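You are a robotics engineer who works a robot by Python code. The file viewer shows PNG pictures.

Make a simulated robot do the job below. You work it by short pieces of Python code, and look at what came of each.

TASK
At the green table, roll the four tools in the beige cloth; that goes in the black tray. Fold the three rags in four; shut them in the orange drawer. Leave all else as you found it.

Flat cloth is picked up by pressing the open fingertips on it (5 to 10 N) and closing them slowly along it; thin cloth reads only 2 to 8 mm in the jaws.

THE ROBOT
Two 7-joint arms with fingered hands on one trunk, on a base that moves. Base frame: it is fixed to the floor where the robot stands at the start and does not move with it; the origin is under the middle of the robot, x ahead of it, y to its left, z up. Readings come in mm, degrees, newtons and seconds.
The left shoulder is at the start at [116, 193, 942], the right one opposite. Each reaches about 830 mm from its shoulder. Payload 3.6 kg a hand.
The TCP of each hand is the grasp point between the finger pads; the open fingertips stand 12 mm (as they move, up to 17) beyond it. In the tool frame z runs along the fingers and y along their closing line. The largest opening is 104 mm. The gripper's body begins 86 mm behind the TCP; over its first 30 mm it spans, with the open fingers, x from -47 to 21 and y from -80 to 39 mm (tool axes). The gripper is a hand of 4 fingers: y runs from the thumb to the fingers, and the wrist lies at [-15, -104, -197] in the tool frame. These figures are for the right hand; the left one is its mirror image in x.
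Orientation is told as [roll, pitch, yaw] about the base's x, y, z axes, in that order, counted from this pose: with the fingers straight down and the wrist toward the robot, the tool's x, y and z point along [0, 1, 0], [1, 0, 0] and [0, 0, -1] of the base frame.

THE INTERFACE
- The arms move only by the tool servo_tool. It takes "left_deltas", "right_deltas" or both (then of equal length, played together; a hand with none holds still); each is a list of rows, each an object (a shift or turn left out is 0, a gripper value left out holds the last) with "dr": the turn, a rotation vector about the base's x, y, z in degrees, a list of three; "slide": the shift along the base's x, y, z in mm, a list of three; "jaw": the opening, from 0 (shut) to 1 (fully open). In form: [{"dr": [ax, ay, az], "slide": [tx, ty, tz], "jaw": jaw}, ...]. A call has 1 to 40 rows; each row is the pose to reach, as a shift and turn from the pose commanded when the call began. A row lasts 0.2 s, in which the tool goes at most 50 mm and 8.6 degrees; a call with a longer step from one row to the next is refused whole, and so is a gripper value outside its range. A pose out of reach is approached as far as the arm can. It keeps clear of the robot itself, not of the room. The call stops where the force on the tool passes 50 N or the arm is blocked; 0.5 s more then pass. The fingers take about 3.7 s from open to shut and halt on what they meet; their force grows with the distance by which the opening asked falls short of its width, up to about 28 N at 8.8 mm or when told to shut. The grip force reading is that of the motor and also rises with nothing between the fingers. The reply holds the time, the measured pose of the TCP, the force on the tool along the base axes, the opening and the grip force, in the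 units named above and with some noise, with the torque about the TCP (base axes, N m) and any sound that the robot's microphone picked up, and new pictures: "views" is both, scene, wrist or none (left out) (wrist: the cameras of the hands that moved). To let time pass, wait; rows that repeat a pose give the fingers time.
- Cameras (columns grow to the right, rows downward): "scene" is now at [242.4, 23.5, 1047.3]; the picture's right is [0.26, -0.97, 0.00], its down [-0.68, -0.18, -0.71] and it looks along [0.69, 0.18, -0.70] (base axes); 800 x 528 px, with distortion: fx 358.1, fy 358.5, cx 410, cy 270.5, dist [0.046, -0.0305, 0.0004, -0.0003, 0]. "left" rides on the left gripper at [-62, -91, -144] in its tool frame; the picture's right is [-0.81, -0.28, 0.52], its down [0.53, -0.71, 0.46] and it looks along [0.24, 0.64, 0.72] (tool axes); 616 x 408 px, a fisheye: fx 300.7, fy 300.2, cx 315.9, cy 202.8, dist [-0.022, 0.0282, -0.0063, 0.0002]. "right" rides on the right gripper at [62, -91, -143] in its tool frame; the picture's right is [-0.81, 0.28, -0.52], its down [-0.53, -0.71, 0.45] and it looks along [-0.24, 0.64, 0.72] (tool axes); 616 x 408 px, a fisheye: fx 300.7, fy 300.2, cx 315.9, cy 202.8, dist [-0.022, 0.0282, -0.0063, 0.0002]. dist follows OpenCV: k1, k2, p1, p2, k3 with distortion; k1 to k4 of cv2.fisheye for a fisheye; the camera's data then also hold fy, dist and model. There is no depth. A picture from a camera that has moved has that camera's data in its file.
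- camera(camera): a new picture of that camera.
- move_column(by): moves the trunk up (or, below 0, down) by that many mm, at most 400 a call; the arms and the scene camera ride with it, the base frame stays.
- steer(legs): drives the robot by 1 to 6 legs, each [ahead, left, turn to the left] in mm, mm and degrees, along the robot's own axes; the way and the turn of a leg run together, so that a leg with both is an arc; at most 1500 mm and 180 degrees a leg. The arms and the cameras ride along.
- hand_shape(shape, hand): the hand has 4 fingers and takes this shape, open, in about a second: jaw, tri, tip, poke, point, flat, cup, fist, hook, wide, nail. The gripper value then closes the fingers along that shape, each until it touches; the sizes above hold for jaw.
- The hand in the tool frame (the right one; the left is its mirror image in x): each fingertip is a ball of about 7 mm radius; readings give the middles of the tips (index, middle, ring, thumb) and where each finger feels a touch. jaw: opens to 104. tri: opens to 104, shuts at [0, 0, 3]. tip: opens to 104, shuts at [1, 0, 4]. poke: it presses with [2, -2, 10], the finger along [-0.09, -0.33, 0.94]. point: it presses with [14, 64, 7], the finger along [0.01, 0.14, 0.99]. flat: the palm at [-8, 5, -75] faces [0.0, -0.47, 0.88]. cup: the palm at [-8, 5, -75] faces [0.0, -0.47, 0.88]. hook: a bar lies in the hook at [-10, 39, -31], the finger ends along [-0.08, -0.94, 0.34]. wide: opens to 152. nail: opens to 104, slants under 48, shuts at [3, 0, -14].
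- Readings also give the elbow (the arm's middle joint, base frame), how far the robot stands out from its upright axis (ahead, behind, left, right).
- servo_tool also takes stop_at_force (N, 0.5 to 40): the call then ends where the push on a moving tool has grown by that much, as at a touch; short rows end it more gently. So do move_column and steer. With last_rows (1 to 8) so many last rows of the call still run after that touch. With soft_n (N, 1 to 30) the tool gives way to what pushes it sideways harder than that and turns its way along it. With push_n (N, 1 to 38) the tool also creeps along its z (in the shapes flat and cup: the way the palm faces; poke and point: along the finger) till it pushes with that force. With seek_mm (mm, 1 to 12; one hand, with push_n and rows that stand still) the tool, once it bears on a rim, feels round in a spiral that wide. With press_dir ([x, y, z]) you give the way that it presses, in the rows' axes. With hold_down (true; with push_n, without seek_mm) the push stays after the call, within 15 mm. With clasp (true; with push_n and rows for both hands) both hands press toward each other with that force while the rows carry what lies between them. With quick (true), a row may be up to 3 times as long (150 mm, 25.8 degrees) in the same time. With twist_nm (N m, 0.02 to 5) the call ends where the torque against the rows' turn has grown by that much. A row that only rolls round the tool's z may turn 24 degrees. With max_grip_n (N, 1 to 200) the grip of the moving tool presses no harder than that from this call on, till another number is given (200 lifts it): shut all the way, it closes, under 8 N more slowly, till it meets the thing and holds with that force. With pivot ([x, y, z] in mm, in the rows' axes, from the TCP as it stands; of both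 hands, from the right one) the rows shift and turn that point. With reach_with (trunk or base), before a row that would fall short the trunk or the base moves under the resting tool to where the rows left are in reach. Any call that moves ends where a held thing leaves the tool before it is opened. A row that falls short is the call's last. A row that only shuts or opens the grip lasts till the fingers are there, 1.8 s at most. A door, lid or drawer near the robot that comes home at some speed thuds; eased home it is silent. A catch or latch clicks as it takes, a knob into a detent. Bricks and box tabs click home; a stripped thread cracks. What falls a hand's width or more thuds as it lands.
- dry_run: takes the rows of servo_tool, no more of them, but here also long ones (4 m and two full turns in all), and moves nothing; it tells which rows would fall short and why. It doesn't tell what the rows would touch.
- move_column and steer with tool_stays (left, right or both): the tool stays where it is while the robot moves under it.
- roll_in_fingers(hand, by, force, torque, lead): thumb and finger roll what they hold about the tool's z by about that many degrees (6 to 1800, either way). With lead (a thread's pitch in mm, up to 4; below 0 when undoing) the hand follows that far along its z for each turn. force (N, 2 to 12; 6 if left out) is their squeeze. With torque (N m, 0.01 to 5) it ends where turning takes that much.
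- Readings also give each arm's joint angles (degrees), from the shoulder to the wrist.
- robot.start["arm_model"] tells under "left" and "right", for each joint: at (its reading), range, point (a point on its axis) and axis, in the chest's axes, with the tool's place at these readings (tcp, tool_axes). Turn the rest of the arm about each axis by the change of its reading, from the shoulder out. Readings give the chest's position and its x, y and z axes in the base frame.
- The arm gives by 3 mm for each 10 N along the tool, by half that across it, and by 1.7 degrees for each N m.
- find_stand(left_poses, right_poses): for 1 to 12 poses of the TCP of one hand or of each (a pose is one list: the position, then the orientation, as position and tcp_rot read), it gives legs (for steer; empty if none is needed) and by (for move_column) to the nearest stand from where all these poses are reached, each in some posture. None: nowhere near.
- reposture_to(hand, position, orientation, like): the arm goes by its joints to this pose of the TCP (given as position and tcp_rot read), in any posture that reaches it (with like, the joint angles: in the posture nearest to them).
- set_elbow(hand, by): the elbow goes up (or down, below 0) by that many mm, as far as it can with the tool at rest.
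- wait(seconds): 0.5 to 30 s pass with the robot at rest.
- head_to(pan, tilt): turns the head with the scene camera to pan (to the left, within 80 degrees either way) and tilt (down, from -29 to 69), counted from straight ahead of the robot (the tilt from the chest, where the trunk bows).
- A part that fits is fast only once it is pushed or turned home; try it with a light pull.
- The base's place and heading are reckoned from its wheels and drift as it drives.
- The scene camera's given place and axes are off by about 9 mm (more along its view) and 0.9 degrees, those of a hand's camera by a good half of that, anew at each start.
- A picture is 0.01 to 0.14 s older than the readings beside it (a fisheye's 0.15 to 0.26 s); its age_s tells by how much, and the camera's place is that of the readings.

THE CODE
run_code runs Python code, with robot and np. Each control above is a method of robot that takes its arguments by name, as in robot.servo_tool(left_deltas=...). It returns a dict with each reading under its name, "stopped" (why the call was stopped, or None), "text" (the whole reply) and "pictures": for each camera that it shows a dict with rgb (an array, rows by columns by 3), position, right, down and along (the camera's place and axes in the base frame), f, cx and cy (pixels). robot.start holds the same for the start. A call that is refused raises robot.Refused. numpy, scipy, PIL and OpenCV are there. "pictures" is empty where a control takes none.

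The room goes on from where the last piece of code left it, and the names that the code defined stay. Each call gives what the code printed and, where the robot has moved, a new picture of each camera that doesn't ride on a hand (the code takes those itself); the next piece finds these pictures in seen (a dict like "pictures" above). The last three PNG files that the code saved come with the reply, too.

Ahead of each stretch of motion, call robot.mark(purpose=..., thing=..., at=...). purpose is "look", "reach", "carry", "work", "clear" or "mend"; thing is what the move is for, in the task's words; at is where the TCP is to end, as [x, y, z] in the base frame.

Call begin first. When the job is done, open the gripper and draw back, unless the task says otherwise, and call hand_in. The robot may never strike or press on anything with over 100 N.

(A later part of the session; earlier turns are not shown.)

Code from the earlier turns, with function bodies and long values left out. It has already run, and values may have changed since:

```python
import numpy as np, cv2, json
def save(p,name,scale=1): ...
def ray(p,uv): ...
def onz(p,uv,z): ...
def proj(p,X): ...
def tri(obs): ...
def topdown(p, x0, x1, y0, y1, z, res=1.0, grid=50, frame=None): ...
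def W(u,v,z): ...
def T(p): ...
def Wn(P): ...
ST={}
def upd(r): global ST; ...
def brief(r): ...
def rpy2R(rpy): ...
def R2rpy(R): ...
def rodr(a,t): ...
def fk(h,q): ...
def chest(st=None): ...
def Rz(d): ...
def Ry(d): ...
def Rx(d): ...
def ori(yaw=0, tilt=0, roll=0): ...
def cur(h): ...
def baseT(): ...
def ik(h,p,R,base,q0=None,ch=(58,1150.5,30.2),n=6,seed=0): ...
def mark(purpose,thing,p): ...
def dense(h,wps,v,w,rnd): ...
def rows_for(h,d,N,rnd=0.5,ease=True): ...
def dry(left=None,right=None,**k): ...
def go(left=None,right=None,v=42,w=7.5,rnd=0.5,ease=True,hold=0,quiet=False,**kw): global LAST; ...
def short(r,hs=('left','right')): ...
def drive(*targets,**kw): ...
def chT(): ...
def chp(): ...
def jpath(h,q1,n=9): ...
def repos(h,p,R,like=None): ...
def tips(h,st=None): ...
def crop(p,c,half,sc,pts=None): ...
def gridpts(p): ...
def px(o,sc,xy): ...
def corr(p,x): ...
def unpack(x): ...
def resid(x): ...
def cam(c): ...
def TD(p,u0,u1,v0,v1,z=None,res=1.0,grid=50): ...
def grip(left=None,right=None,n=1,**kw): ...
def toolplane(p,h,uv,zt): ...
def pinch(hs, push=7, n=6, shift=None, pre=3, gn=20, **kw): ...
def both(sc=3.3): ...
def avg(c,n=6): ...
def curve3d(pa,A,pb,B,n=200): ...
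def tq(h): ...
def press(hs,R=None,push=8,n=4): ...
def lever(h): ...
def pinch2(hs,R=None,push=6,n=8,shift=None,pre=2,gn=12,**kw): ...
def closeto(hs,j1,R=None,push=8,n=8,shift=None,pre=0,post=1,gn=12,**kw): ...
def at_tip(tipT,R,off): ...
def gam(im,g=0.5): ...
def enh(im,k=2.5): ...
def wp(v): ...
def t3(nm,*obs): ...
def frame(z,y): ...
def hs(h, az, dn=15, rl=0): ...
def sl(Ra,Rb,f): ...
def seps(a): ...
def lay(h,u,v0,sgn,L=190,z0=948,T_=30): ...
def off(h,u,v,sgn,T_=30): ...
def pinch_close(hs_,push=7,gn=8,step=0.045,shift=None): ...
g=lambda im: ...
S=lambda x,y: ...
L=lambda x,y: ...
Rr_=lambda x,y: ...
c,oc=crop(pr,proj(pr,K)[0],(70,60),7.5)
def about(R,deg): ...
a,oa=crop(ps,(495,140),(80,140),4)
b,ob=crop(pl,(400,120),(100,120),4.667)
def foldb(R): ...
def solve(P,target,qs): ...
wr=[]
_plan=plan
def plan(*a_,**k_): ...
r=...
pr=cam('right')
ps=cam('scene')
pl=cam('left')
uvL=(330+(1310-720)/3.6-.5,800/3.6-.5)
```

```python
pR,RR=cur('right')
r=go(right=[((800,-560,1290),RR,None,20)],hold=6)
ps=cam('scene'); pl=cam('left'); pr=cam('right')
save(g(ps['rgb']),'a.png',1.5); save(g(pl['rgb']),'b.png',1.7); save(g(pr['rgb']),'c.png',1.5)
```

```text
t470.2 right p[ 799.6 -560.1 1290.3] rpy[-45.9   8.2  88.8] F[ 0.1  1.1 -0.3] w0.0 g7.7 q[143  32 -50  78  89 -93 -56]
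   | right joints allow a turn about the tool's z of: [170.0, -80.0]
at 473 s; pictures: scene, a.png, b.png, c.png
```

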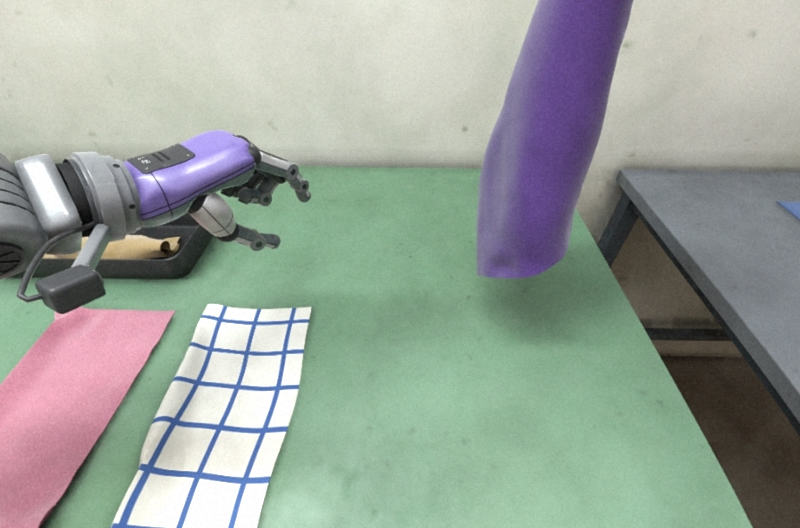

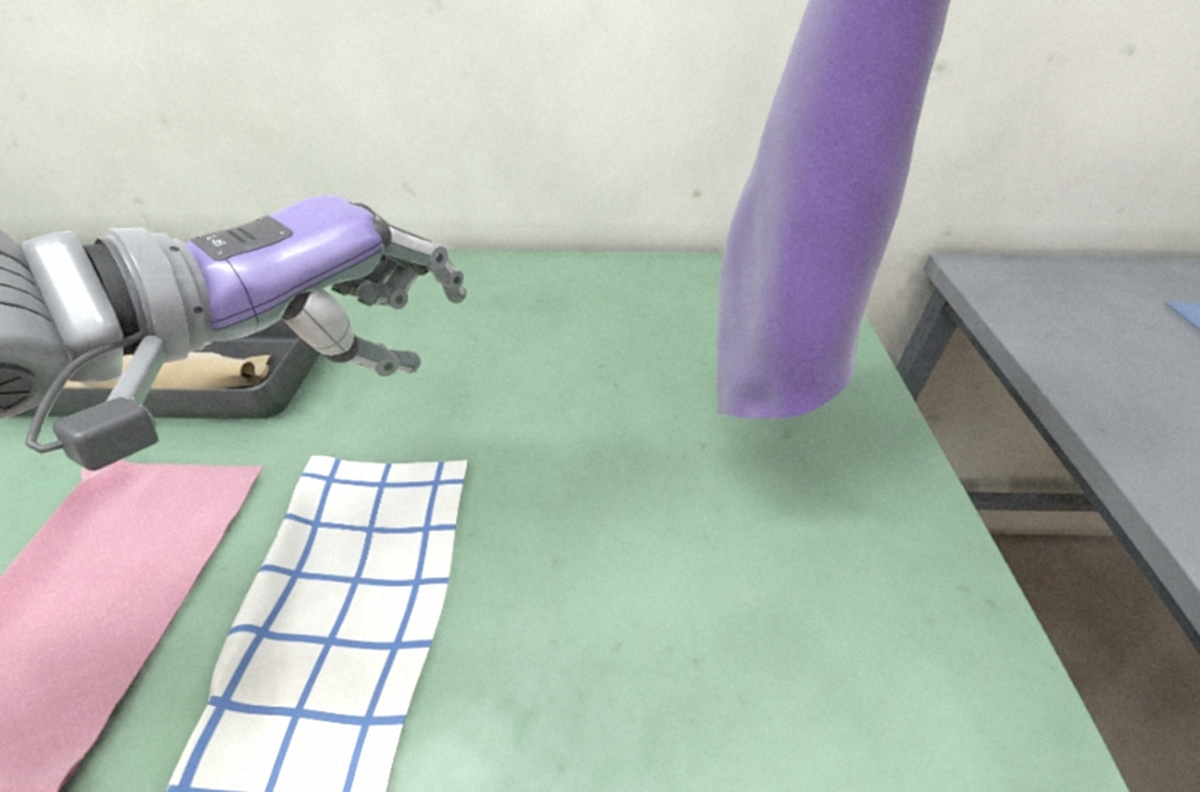

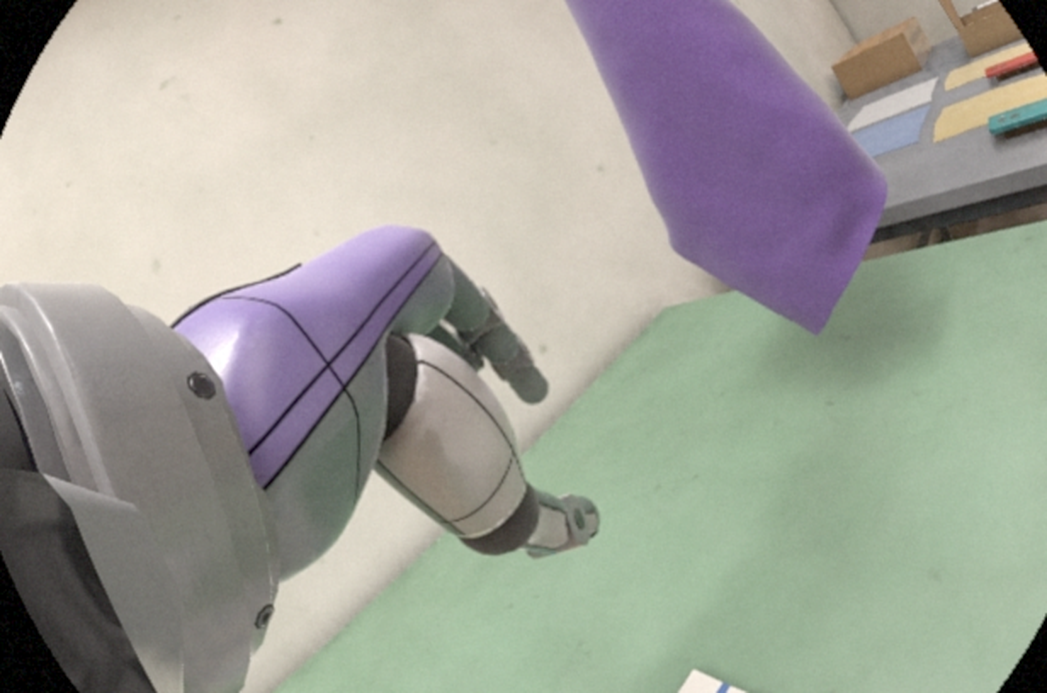

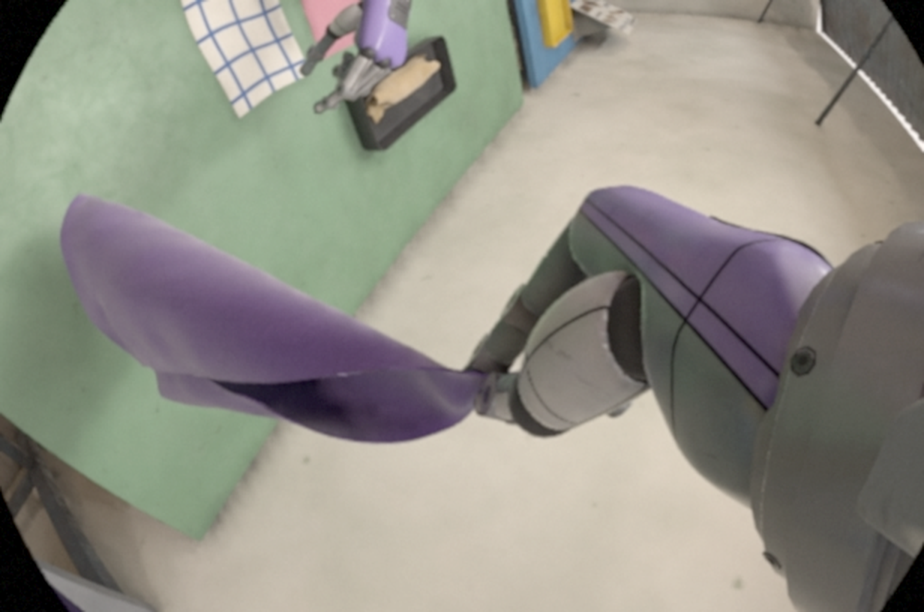

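```python
pR,RR=cur('right')
R1=ori(25,45)
w0=[((880,-590,1285),sl(RR,R1,0.5),None,25),((955,-610,1270),R1,None,25)]
w1=[((925,-590,1228),ori(25,45),None,25),((850,-545,1155),ori(25,42),None,32),((760,-535,1065),ori(28,35),None,32),((680,-590,985),ori(35,28),None,32),((625,-670,925),ori(45,22),None,28)]
r=dry(right=w0+w1)
```

```text
rows 30 every row is in reach
right fingertips at the last pose, as now bent (base frame): [[820.0, -405.0, 922.0], [818.0, -435.0, 979.0], [831.0, -445.0, 985.0], [826.0, -412.0, 924.0]]
at 475 s; pictures: scene
```

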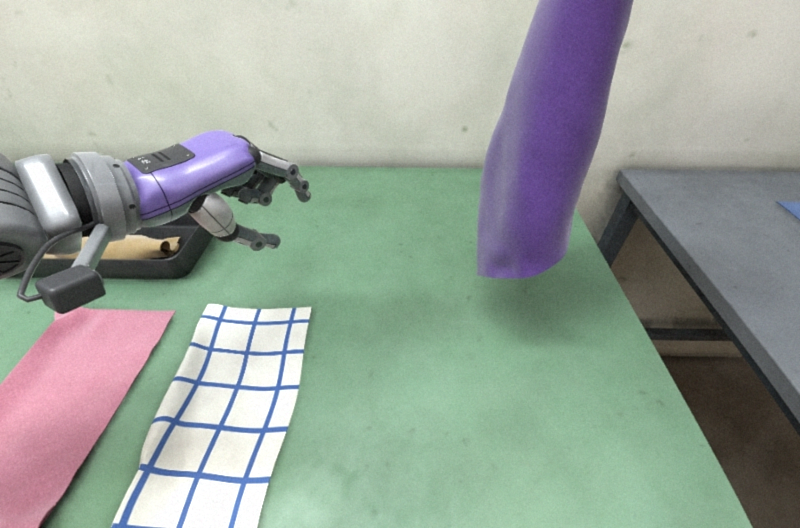

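```python
mark('work','draw the purple rag out on the table',(625,-670,925))
r=go(right=w0,hold=2)
ps=cam('scene'); pl=cam('left'); pr=cam('right')
save(g(ps['rgb']),'a.png',1.5); save(g(pl['rgb']),'b.png',1.7); save(g(pr['rgb']),'c.png',1.5)
```

```text
t478.4 right p[ 954.9 -609.8 1270. ] rpy[ -0.2 -45.3  25. ] F[-0.3  0.5  0.7] w0.0 g7.8 q[124  34 -43  70  67 -53   2]
   | right joints allow a turn about the tool's z of: [110.0, -40.0]
at 481 s; pictures: scene, a.png, b.png, c.png
```

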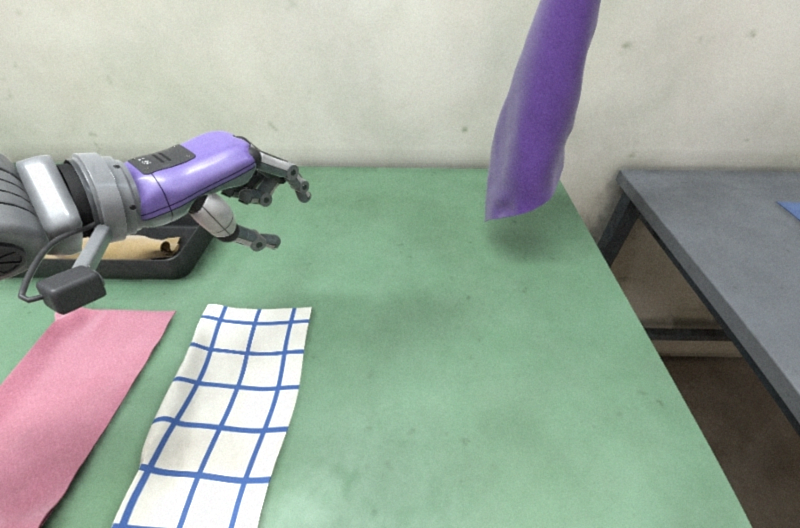

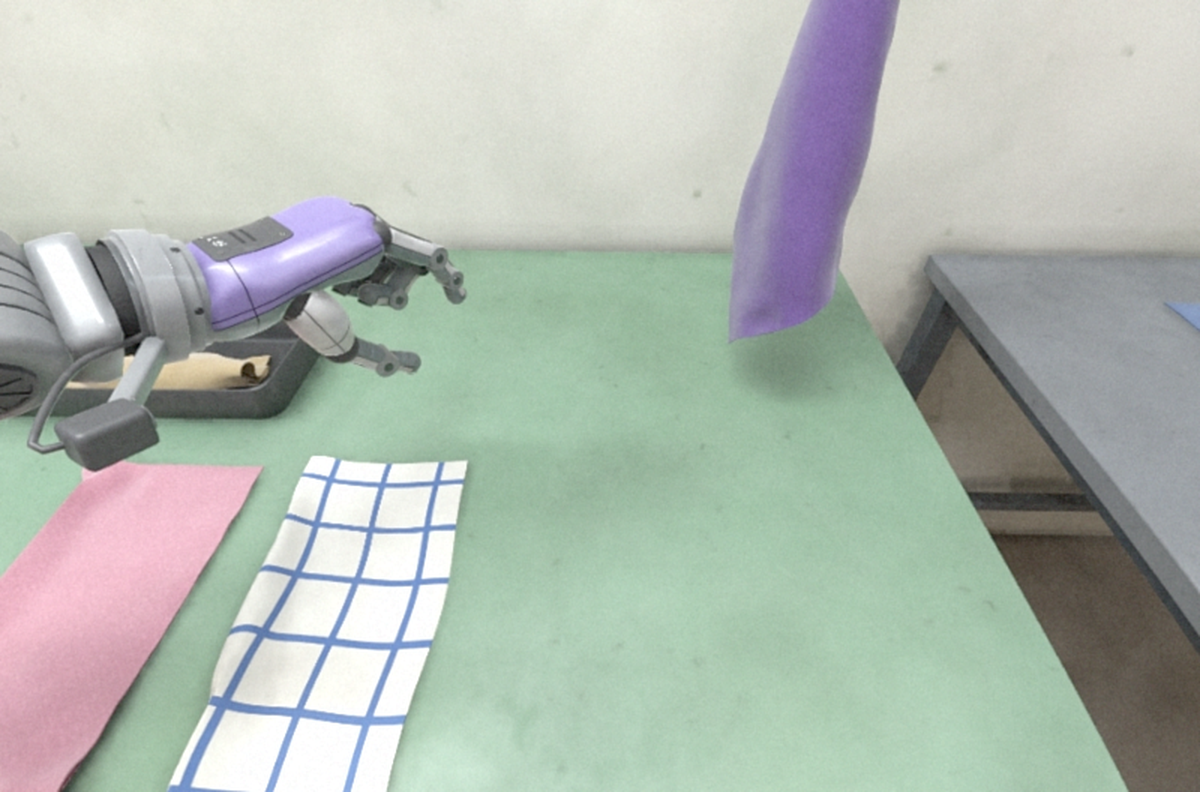

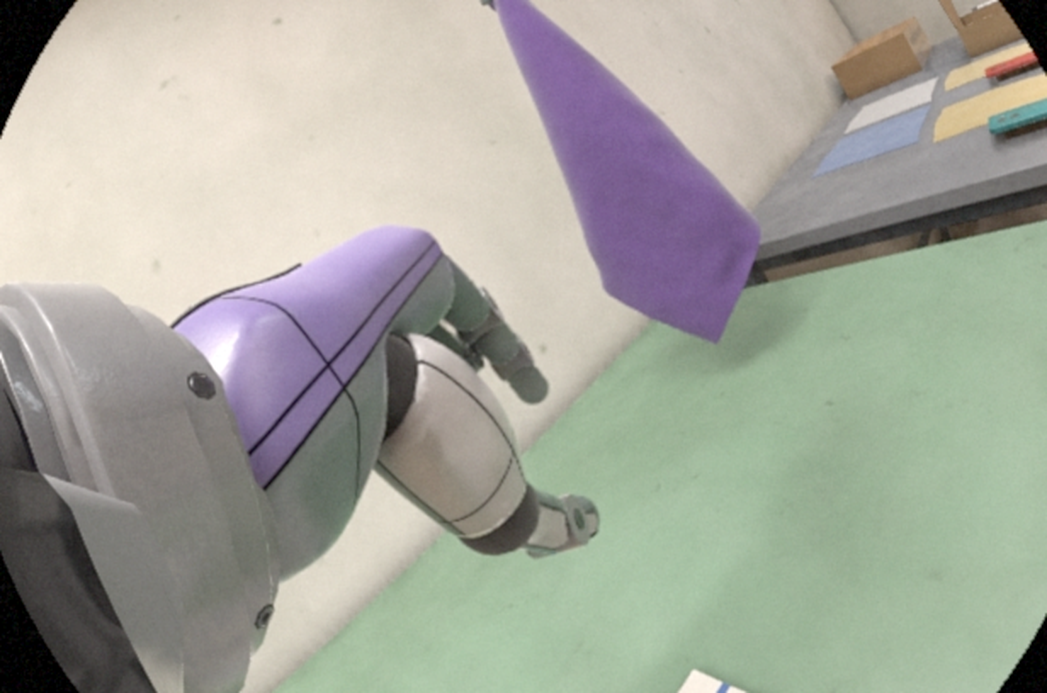

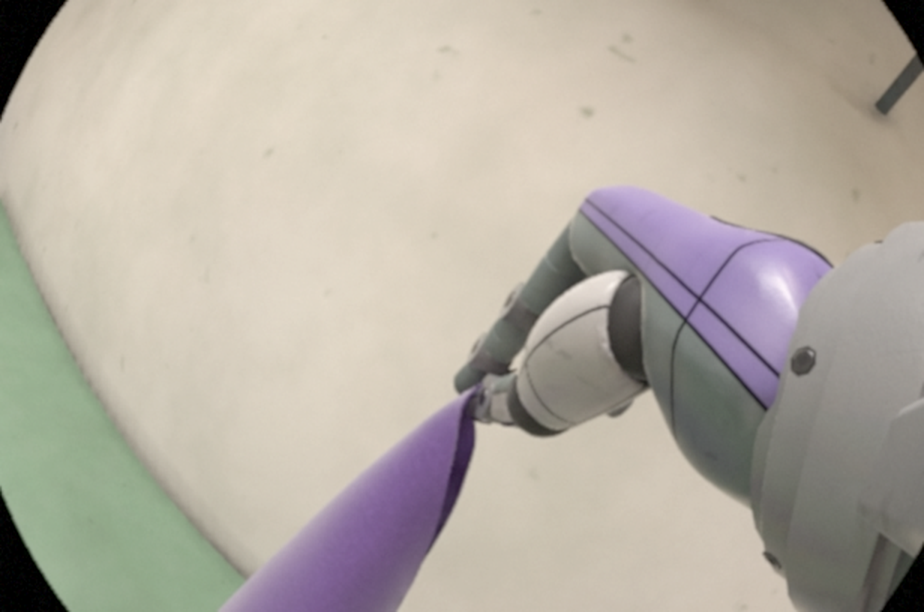

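```python
w1=[((942,-578,1232),ori(25,45),None,25),((905,-515,1162),ori(25,42),None,30),((840,-478,1098),ori(25,38),None,30),((760,-490,1035),ori(28,34),None,30),((690,-555,978),ori(35,28),None,30),((635,-650,925),ori(45,22),None,28)]
r=dry(right=w1)
if 'short' not in r['text']:
    r=go(right=w1,hold=1)
    ps=cam('scene'); pl=cam('left'); pr=cam('right')
    save(g(ps['rgb']),'a.png',1.6); save(g(pl['rgb']),'b.png',1.7); save(g(pr['rgb']),'c.png',1.5)
```

```text
rows 22 every row is in reach
right fingertips at the last pose, as now bent (base frame): [[821.0, -383.0, 922.0], [821.0, -413.0, 979.0], [834.0, -423.0, 985.0], [827.0, -392.0, 922.0]]
t488.7 right p[ 635.3 -650.   925.1] rpy[  0.3 -21.8  44.8] F[-0.1  0.4  0.5] w0.0 g7.8 q[ 72 100 -53 137 101 -18 -17]
   | right joints allow a turn about the tool's z of: [0.0, 0.0]
at 489 s; pictures: scene, a.png, b.png, c.png
```

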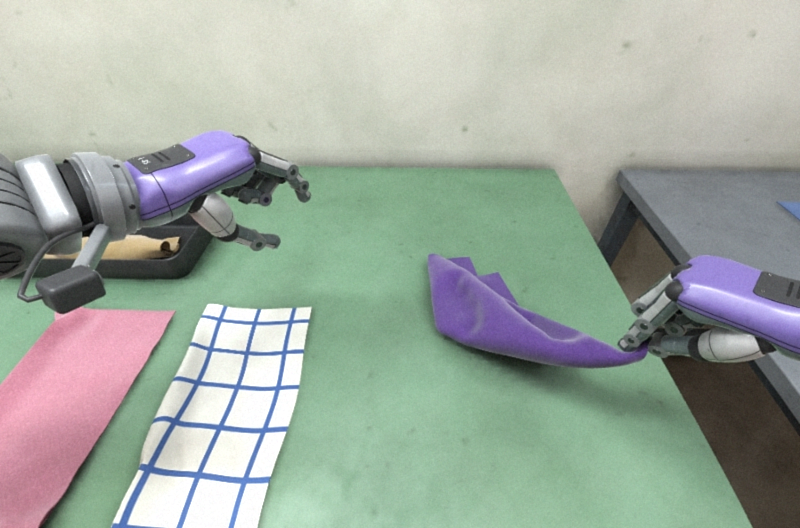

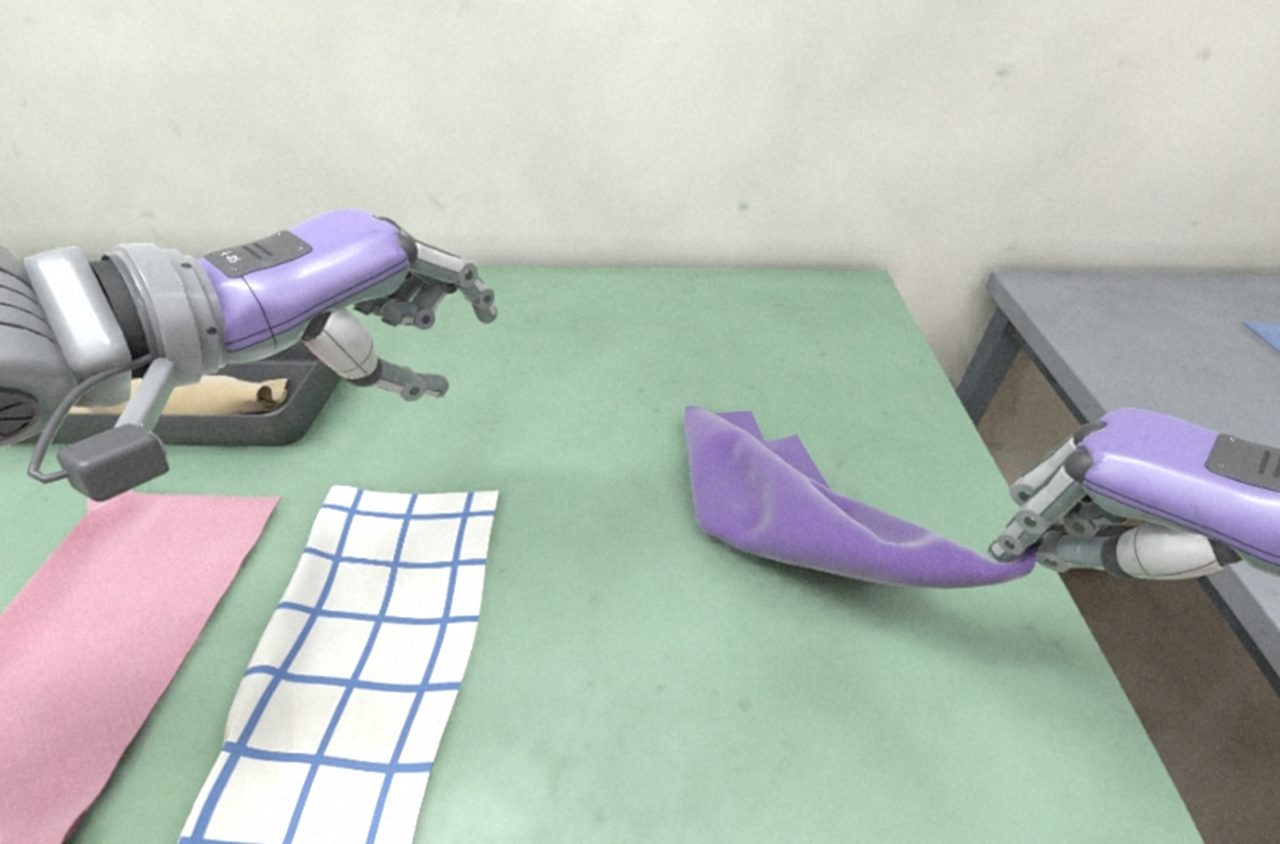

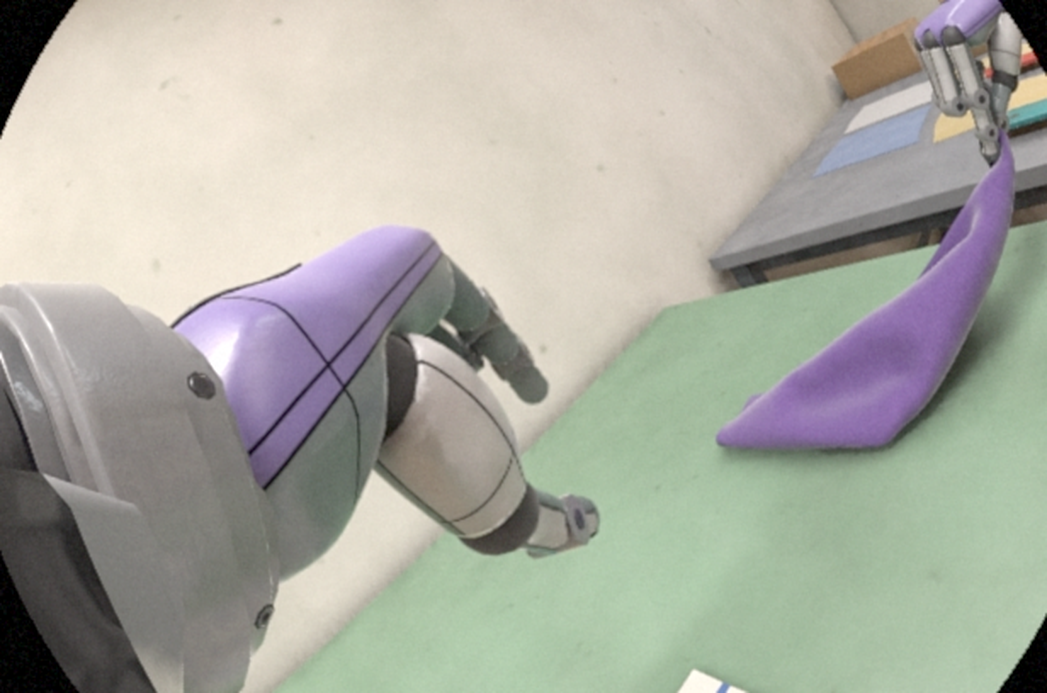

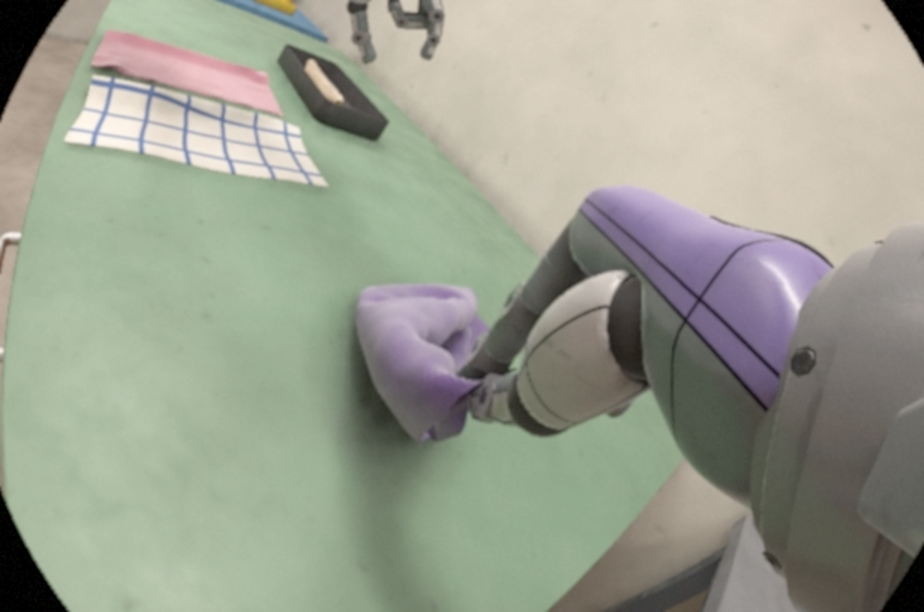

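```python
print(ST['right_fingertips'],ST['right_touch'])
ps=avg('scene',6); pl=avg('left',4); pr=avg('right',4)
a,oa=crop(ps,(490,305),(80,65),7); b,ob=crop(pl,(510,200),(100,80),5.5); c,oc=crop(pr,(300,245),(80,70),6.5)
print(oa,ob,oc)
save(g(a),'a.png');save(g(b),'b.png');save(g(c),'c.png')
```

```text
Traceback (most recent call last):
  File "code156", line 2, in <module>
    print(ST['right_fingertips'],ST['right_touch'])
                                 ~~^^^^^^^^^^^^^^^
KeyError: 'right_touch'
at 489 s; pictures: none, as the robot has not moved
```

```python
print(ST['right_fingertips'])
ps=avg('scene',6); pl=avg('left',4); pr=avg('right',4)
a,oa=crop(ps,(490,305),(80,65),7); b,ob=crop(pl,(510,200),(100,80),5.5); c,oc=crop(pr,(300,245),(80,70),6.5)
print(oa,ob,oc)
save(g(a),'a.png');save(g(b),'b.png');save(g(c),'c.png')
```

```text
[[2.6, 1.0, 4.4], [-9.2, -2.6, -59.3], [-24.9, -4.0, -66.3], [-5.9, -2.9, 2.0]]
(410, 240) (410, 120) (220, 175)
at 489 s; pictures: a.png, b.png, c.png
```

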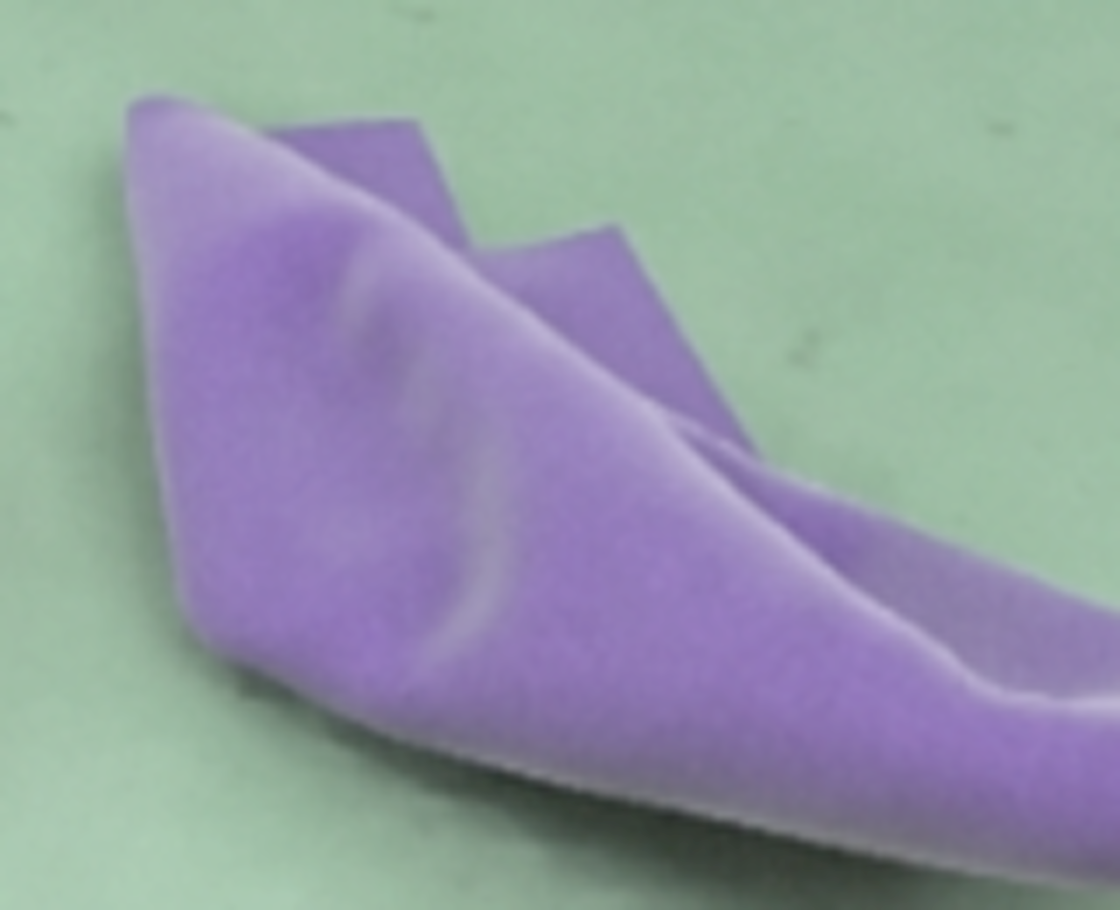

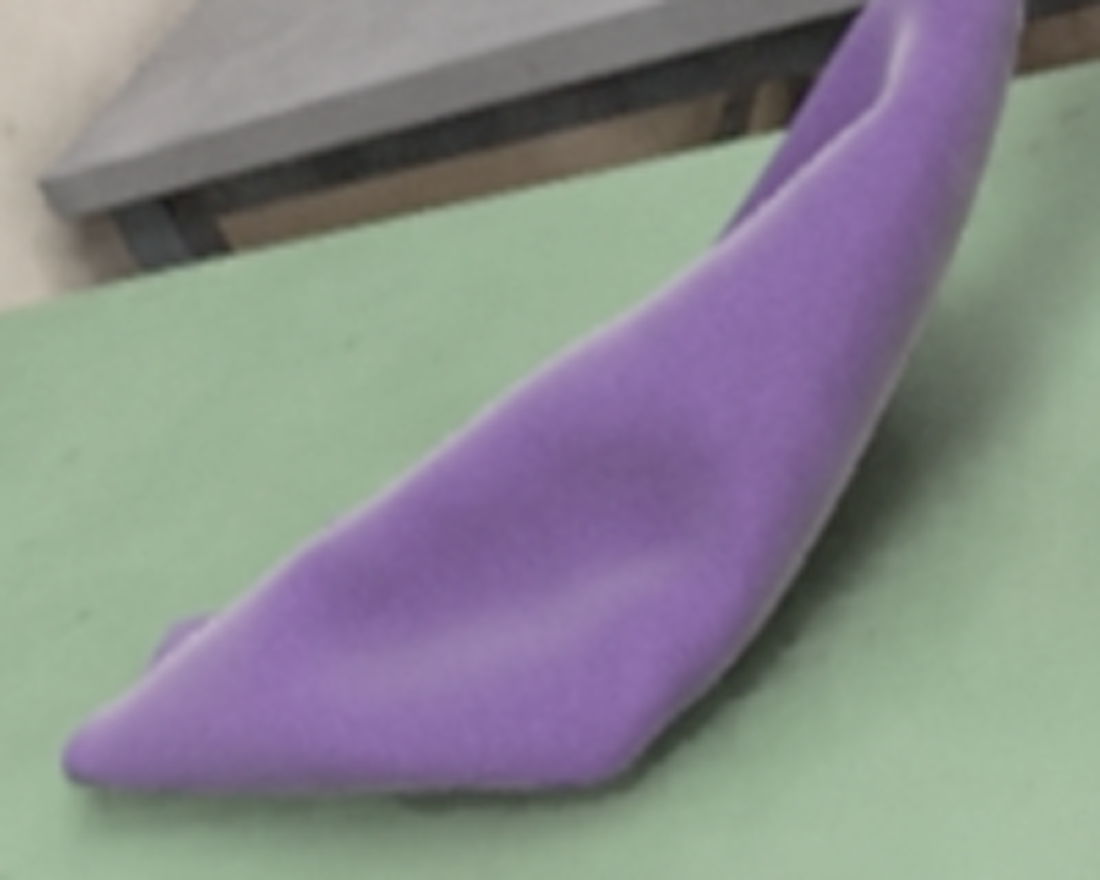

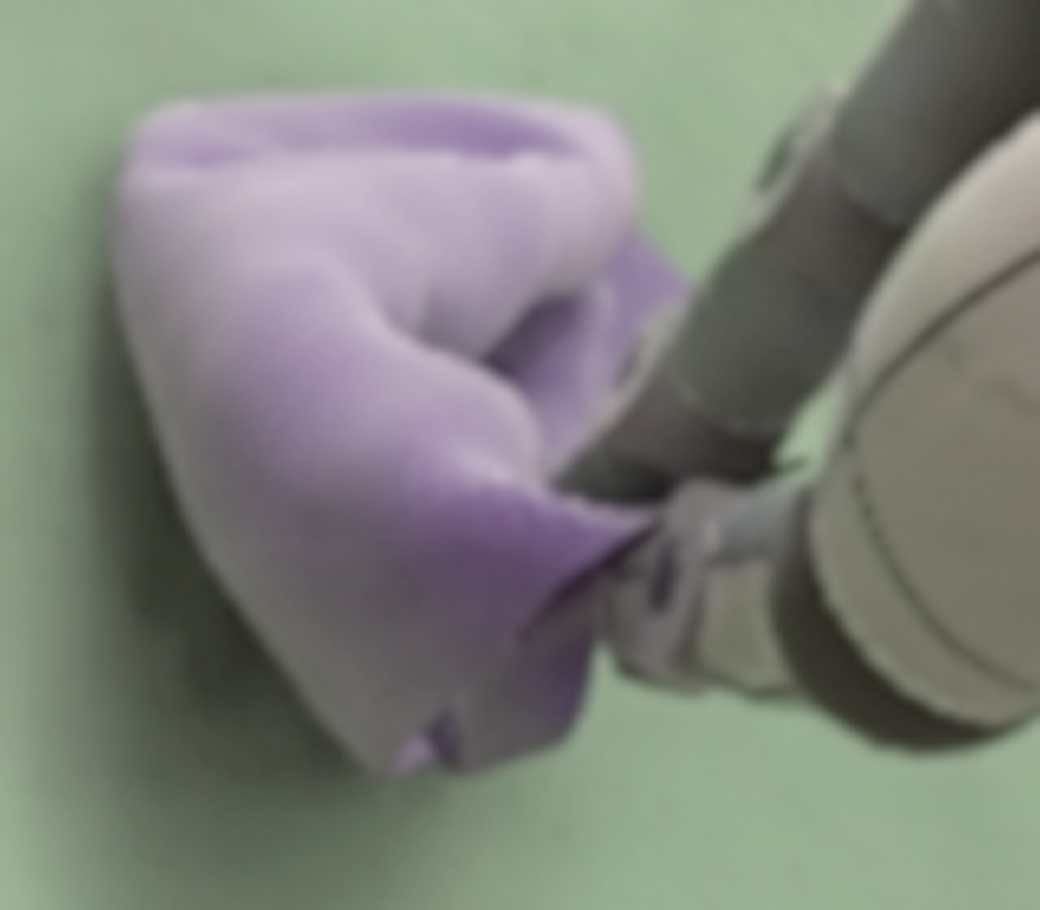

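```python
S=lambda x,y: px(oa,7,(x,y))
A=cur('right')[0]
for nm,xy in (('Ka',(417,120)),('Ka-left',(262,130)),('Ka-near',(468,245)),('Kb',(618,227)),('Kb-left',(472,250)),('Kb-near',(760,455)),('tail',(140,100)),('nearleft',(195,630))):
    for z_ in (803,815):
        X=T(onz(ps,S(*xy),z_)[0]); print(nm,X.round(1),round(np.linalg.norm(X-A)))
t3('Ka',(ps,S(417,120)),(pr,px(oc,6.5,(695,285))))
t3('Ka',(ps,S(417,120)),(pl,px(ob,5.5,(185,620))))
t3('tail',(ps,S(135,110)),(pl,px(ob,5.5,(65,762))))
save(g(TD(ps,620,950,-720,-420,z=804,res=0.35)),'a.png')
```

```text
Ka [ 893.2 -536.   803. ] 307
Ka [ 879.8 -533.1  815. ] 293
Ka-left [ 888.8 -497.4  803. ] 320
Ka-left [ 875.6 -495.6  815. ] 306
Ka-near [ 849.7 -543.2  803. ] 269
Ka-near [ 837.6 -540.1  815. ] 255
Kb [ 856.3 -579.4  803. ] 262
Kb [ 844.1 -575.2  815. ] 248
Kb-left [ 848.  -543.9  803. ] 267
Kb-left [ 836.  -540.8  815. ] 254
Kb-near [ 786.6 -598.3  803. ] 201
Kb-near [ 776.3 -593.5  815. ] 188
tail [ 899.3 -467.7  803. ] 343
tail [ 885.8 -466.8  815. ] 329
nearleft [ 738.  -474.1  803. ] 238
nearleft [ 729.2 -472.9  815. ] 229
Ka [ 863.  -528.3  824.5] [4.5, 4.5]
Ka [ 886.6 -535.   806. ] [2.1, 2.1]
tail [ 879.1 -465.3  817.4] [0.3, 0.3]
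at 489 s; pictures: a.png
```

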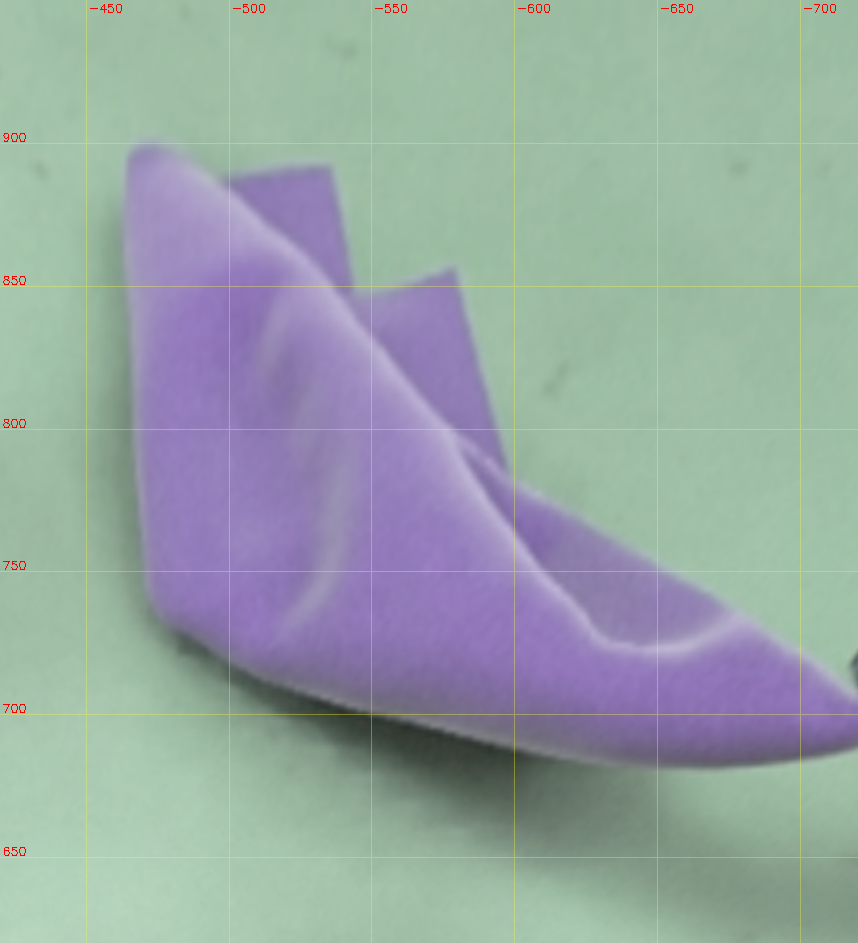

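```python
RB=ori(-15,-0.5)
wl=[((800,-470,960),ori(-28,15),0.4,35),((822.5,-568,880),RB,0.4,30)]
r=dry(left=wl+[((822.5,-568,815),RB,0.4,14)])
pR,RR=cur('right')
pts_r=pR+np.array([[0,0,0],[0,45,-30],[0,70,-60],[20,60,-100],[62,-91,-143],[-15,-104,-197]])@RR.T
pts_l=np.array([822.5,-568,813])+np.array([[-62,-91,-144],[15,-104,-197],[0,-60,-60]])@RB.T
print(pts_r.round(),pts_l.round()); print(np.linalg.norm(pts_l[:,None]-pts_r[None],axis=2).round())
```

```text
rows 16 every row is in reach
left fingertips at the last pose, as now bent (base frame): [[998.0, -241.0, 811.0], [965.0, -236.0, 863.0], [960.0, -220.0, 870.0], [939.0, -247.0, 812.0]]
[[ 635. -650.  925.]
 [ 657. -629.  970.]
 [ 666. -620. 1007.]
 [ 635. -623. 1040.]
 [ 494. -704. 1024.]
 [ 526. -781. 1069.]] [[ 720. -605.  958.]
 [ 728. -527. 1011.]
 [ 765. -553.  874.]]
[[101.  68.  75. 120. 255. 285.]
 [176. 130. 112. 137. 293. 329.]
 [170. 163. 179. 223. 345. 384.]]
at 489 s; pictures: scene
```

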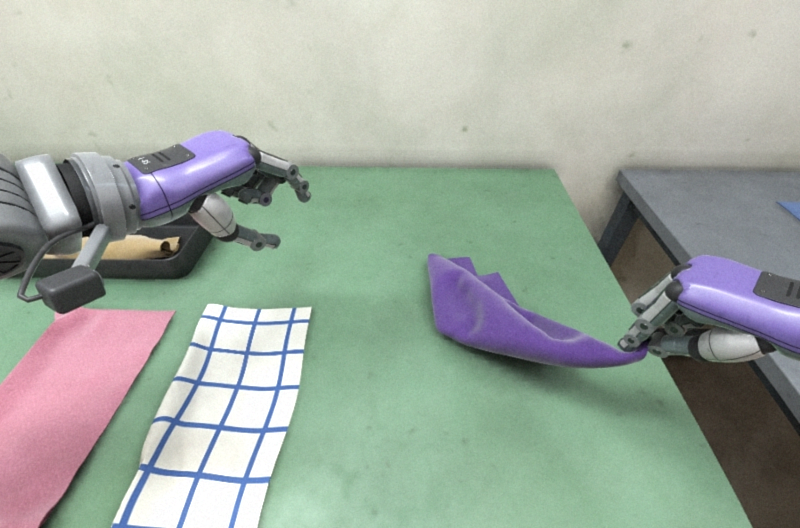

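```python
wr=[((637,-652,915),ori(66,48),None)]
r=dry(left=wl,right=wr)
if 'short' not in r['text']:
    mark('reach','second corner of the purple rag',(822,-568,813))
    r=go(left=wl,right=wr)
    ps=avg('scene',2); pl=avg('left',4); pr=avg('right',4)
    save(g(pl['rgb']),'b.png',1.7); save(g(TD(pl,720,950,-660,-440,z=804,res=0.3)),'a.png'); save(g(pr['rgb']),'c.png',1.7)
```

```text
rows 11 right hand would fall short: row 10, 11 (row 10: joint 3, 5 at its end (1 is at the shoulder); short by 3.0 mm and 5.0 degrees; another posture of the arm reaches the last pose; with reach_with the robot looks for a place from which the rows are in reach)
left fingertips at the last pose, as now bent (base frame): [[998.0, -241.0, 876.0], [965.0, -236.0, 928.0], [960.0, -220.0, 935.0], [939.0, -247.0, 877.0]]
right fingertips at the last pose, as now bent (base frame): [[822.0, -384.0, 913.0], [831.0, -434.0, 952.0], [846.0, -441.0, 956.0], [831.0, -388.0, 911.0]]
at 489 s; pictures: scene
```

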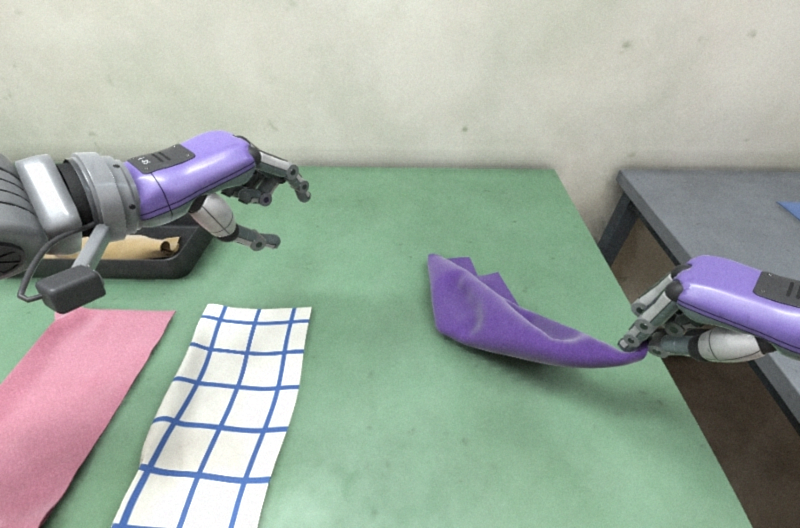

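```python
print(T(ST['right_elbow']))
camb=np.array([822.5,-568,813])+RB@(np.array([-62,-91,-144])-30*np.array([0.24,0.64,0.72]))
for p_,yw,tl in (((637,-655,915),50,42),((637,-655,915),58,38),((637,-665,900),45,40),((640,-670,890),40,42)):
    R=ori(yw,tl); pts_r=np.array(p_)+np.array([[0,10,0],[0,45,-30],[0,60,-60],[10,55,-90]])@R.T
    print(p_,yw,tl,np.linalg.norm(pts_r-camb,axis=1).round(),robot.dry_run(**plan(wl,[(p_,R,None)]))['text'].split('\n')[0])
```

```text
[ 293.99 -938.38 1143.  ]
(637, -655, 915) 50 42 [ 92.  67.  77. 108.] every row is in reach
(637, -655, 915) 58 38 [ 92.  65.  72. 102.] every row is in reach
(637, -665, 900) 45 40 [107.  76.  78. 105.] every row is in reach
(640, -670, 890) 40 42 [115.  82.  83. 107.] every row is in reach
at 489 s; pictures: scene
```

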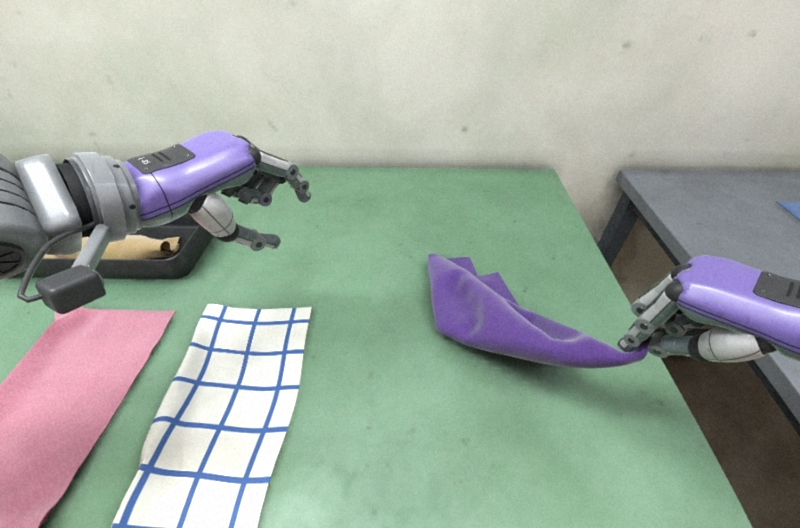

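```python
wr=[((637,-663,903),ori(45,40),None)]
mark('reach','second corner of the purple rag',(822,-568,813))
r=go(left=wl,right=wr)
ps=avg('scene',2); pl=avg('left',4); pr=avg('right',4)
save(g(pl['rgb']),'b.png',1.7); save(g(TD(pl,720,950,-660,-440,z=804,res=0.3)),'a.png'); save(g(pr['rgb']),'c.png',1.7)
```

```text
t491.2 left p[ 822.  -568.5  879.9] rpy[ -0.2   0.7 -14.9] F[0.1 0.3 0.2] w42.1 g0.1 q[112   1 -80  74  47 -76  59]
t491.2 right p[ 637.2 -662.2  902.9] rpy[  0.  -40.2  45. ] F[-0.1  0.6  0.9] w0.0 g7.8 q[ 140  105 -130  131  165  -15  -98]
   | left joints allow a turn about the tool's z of: [80.0, -50.0]
   | right joints allow a turn about the tool's z of: [30.0, -200.0]
at 491 s; pictures: scene, b.png, a.png, c.png
```

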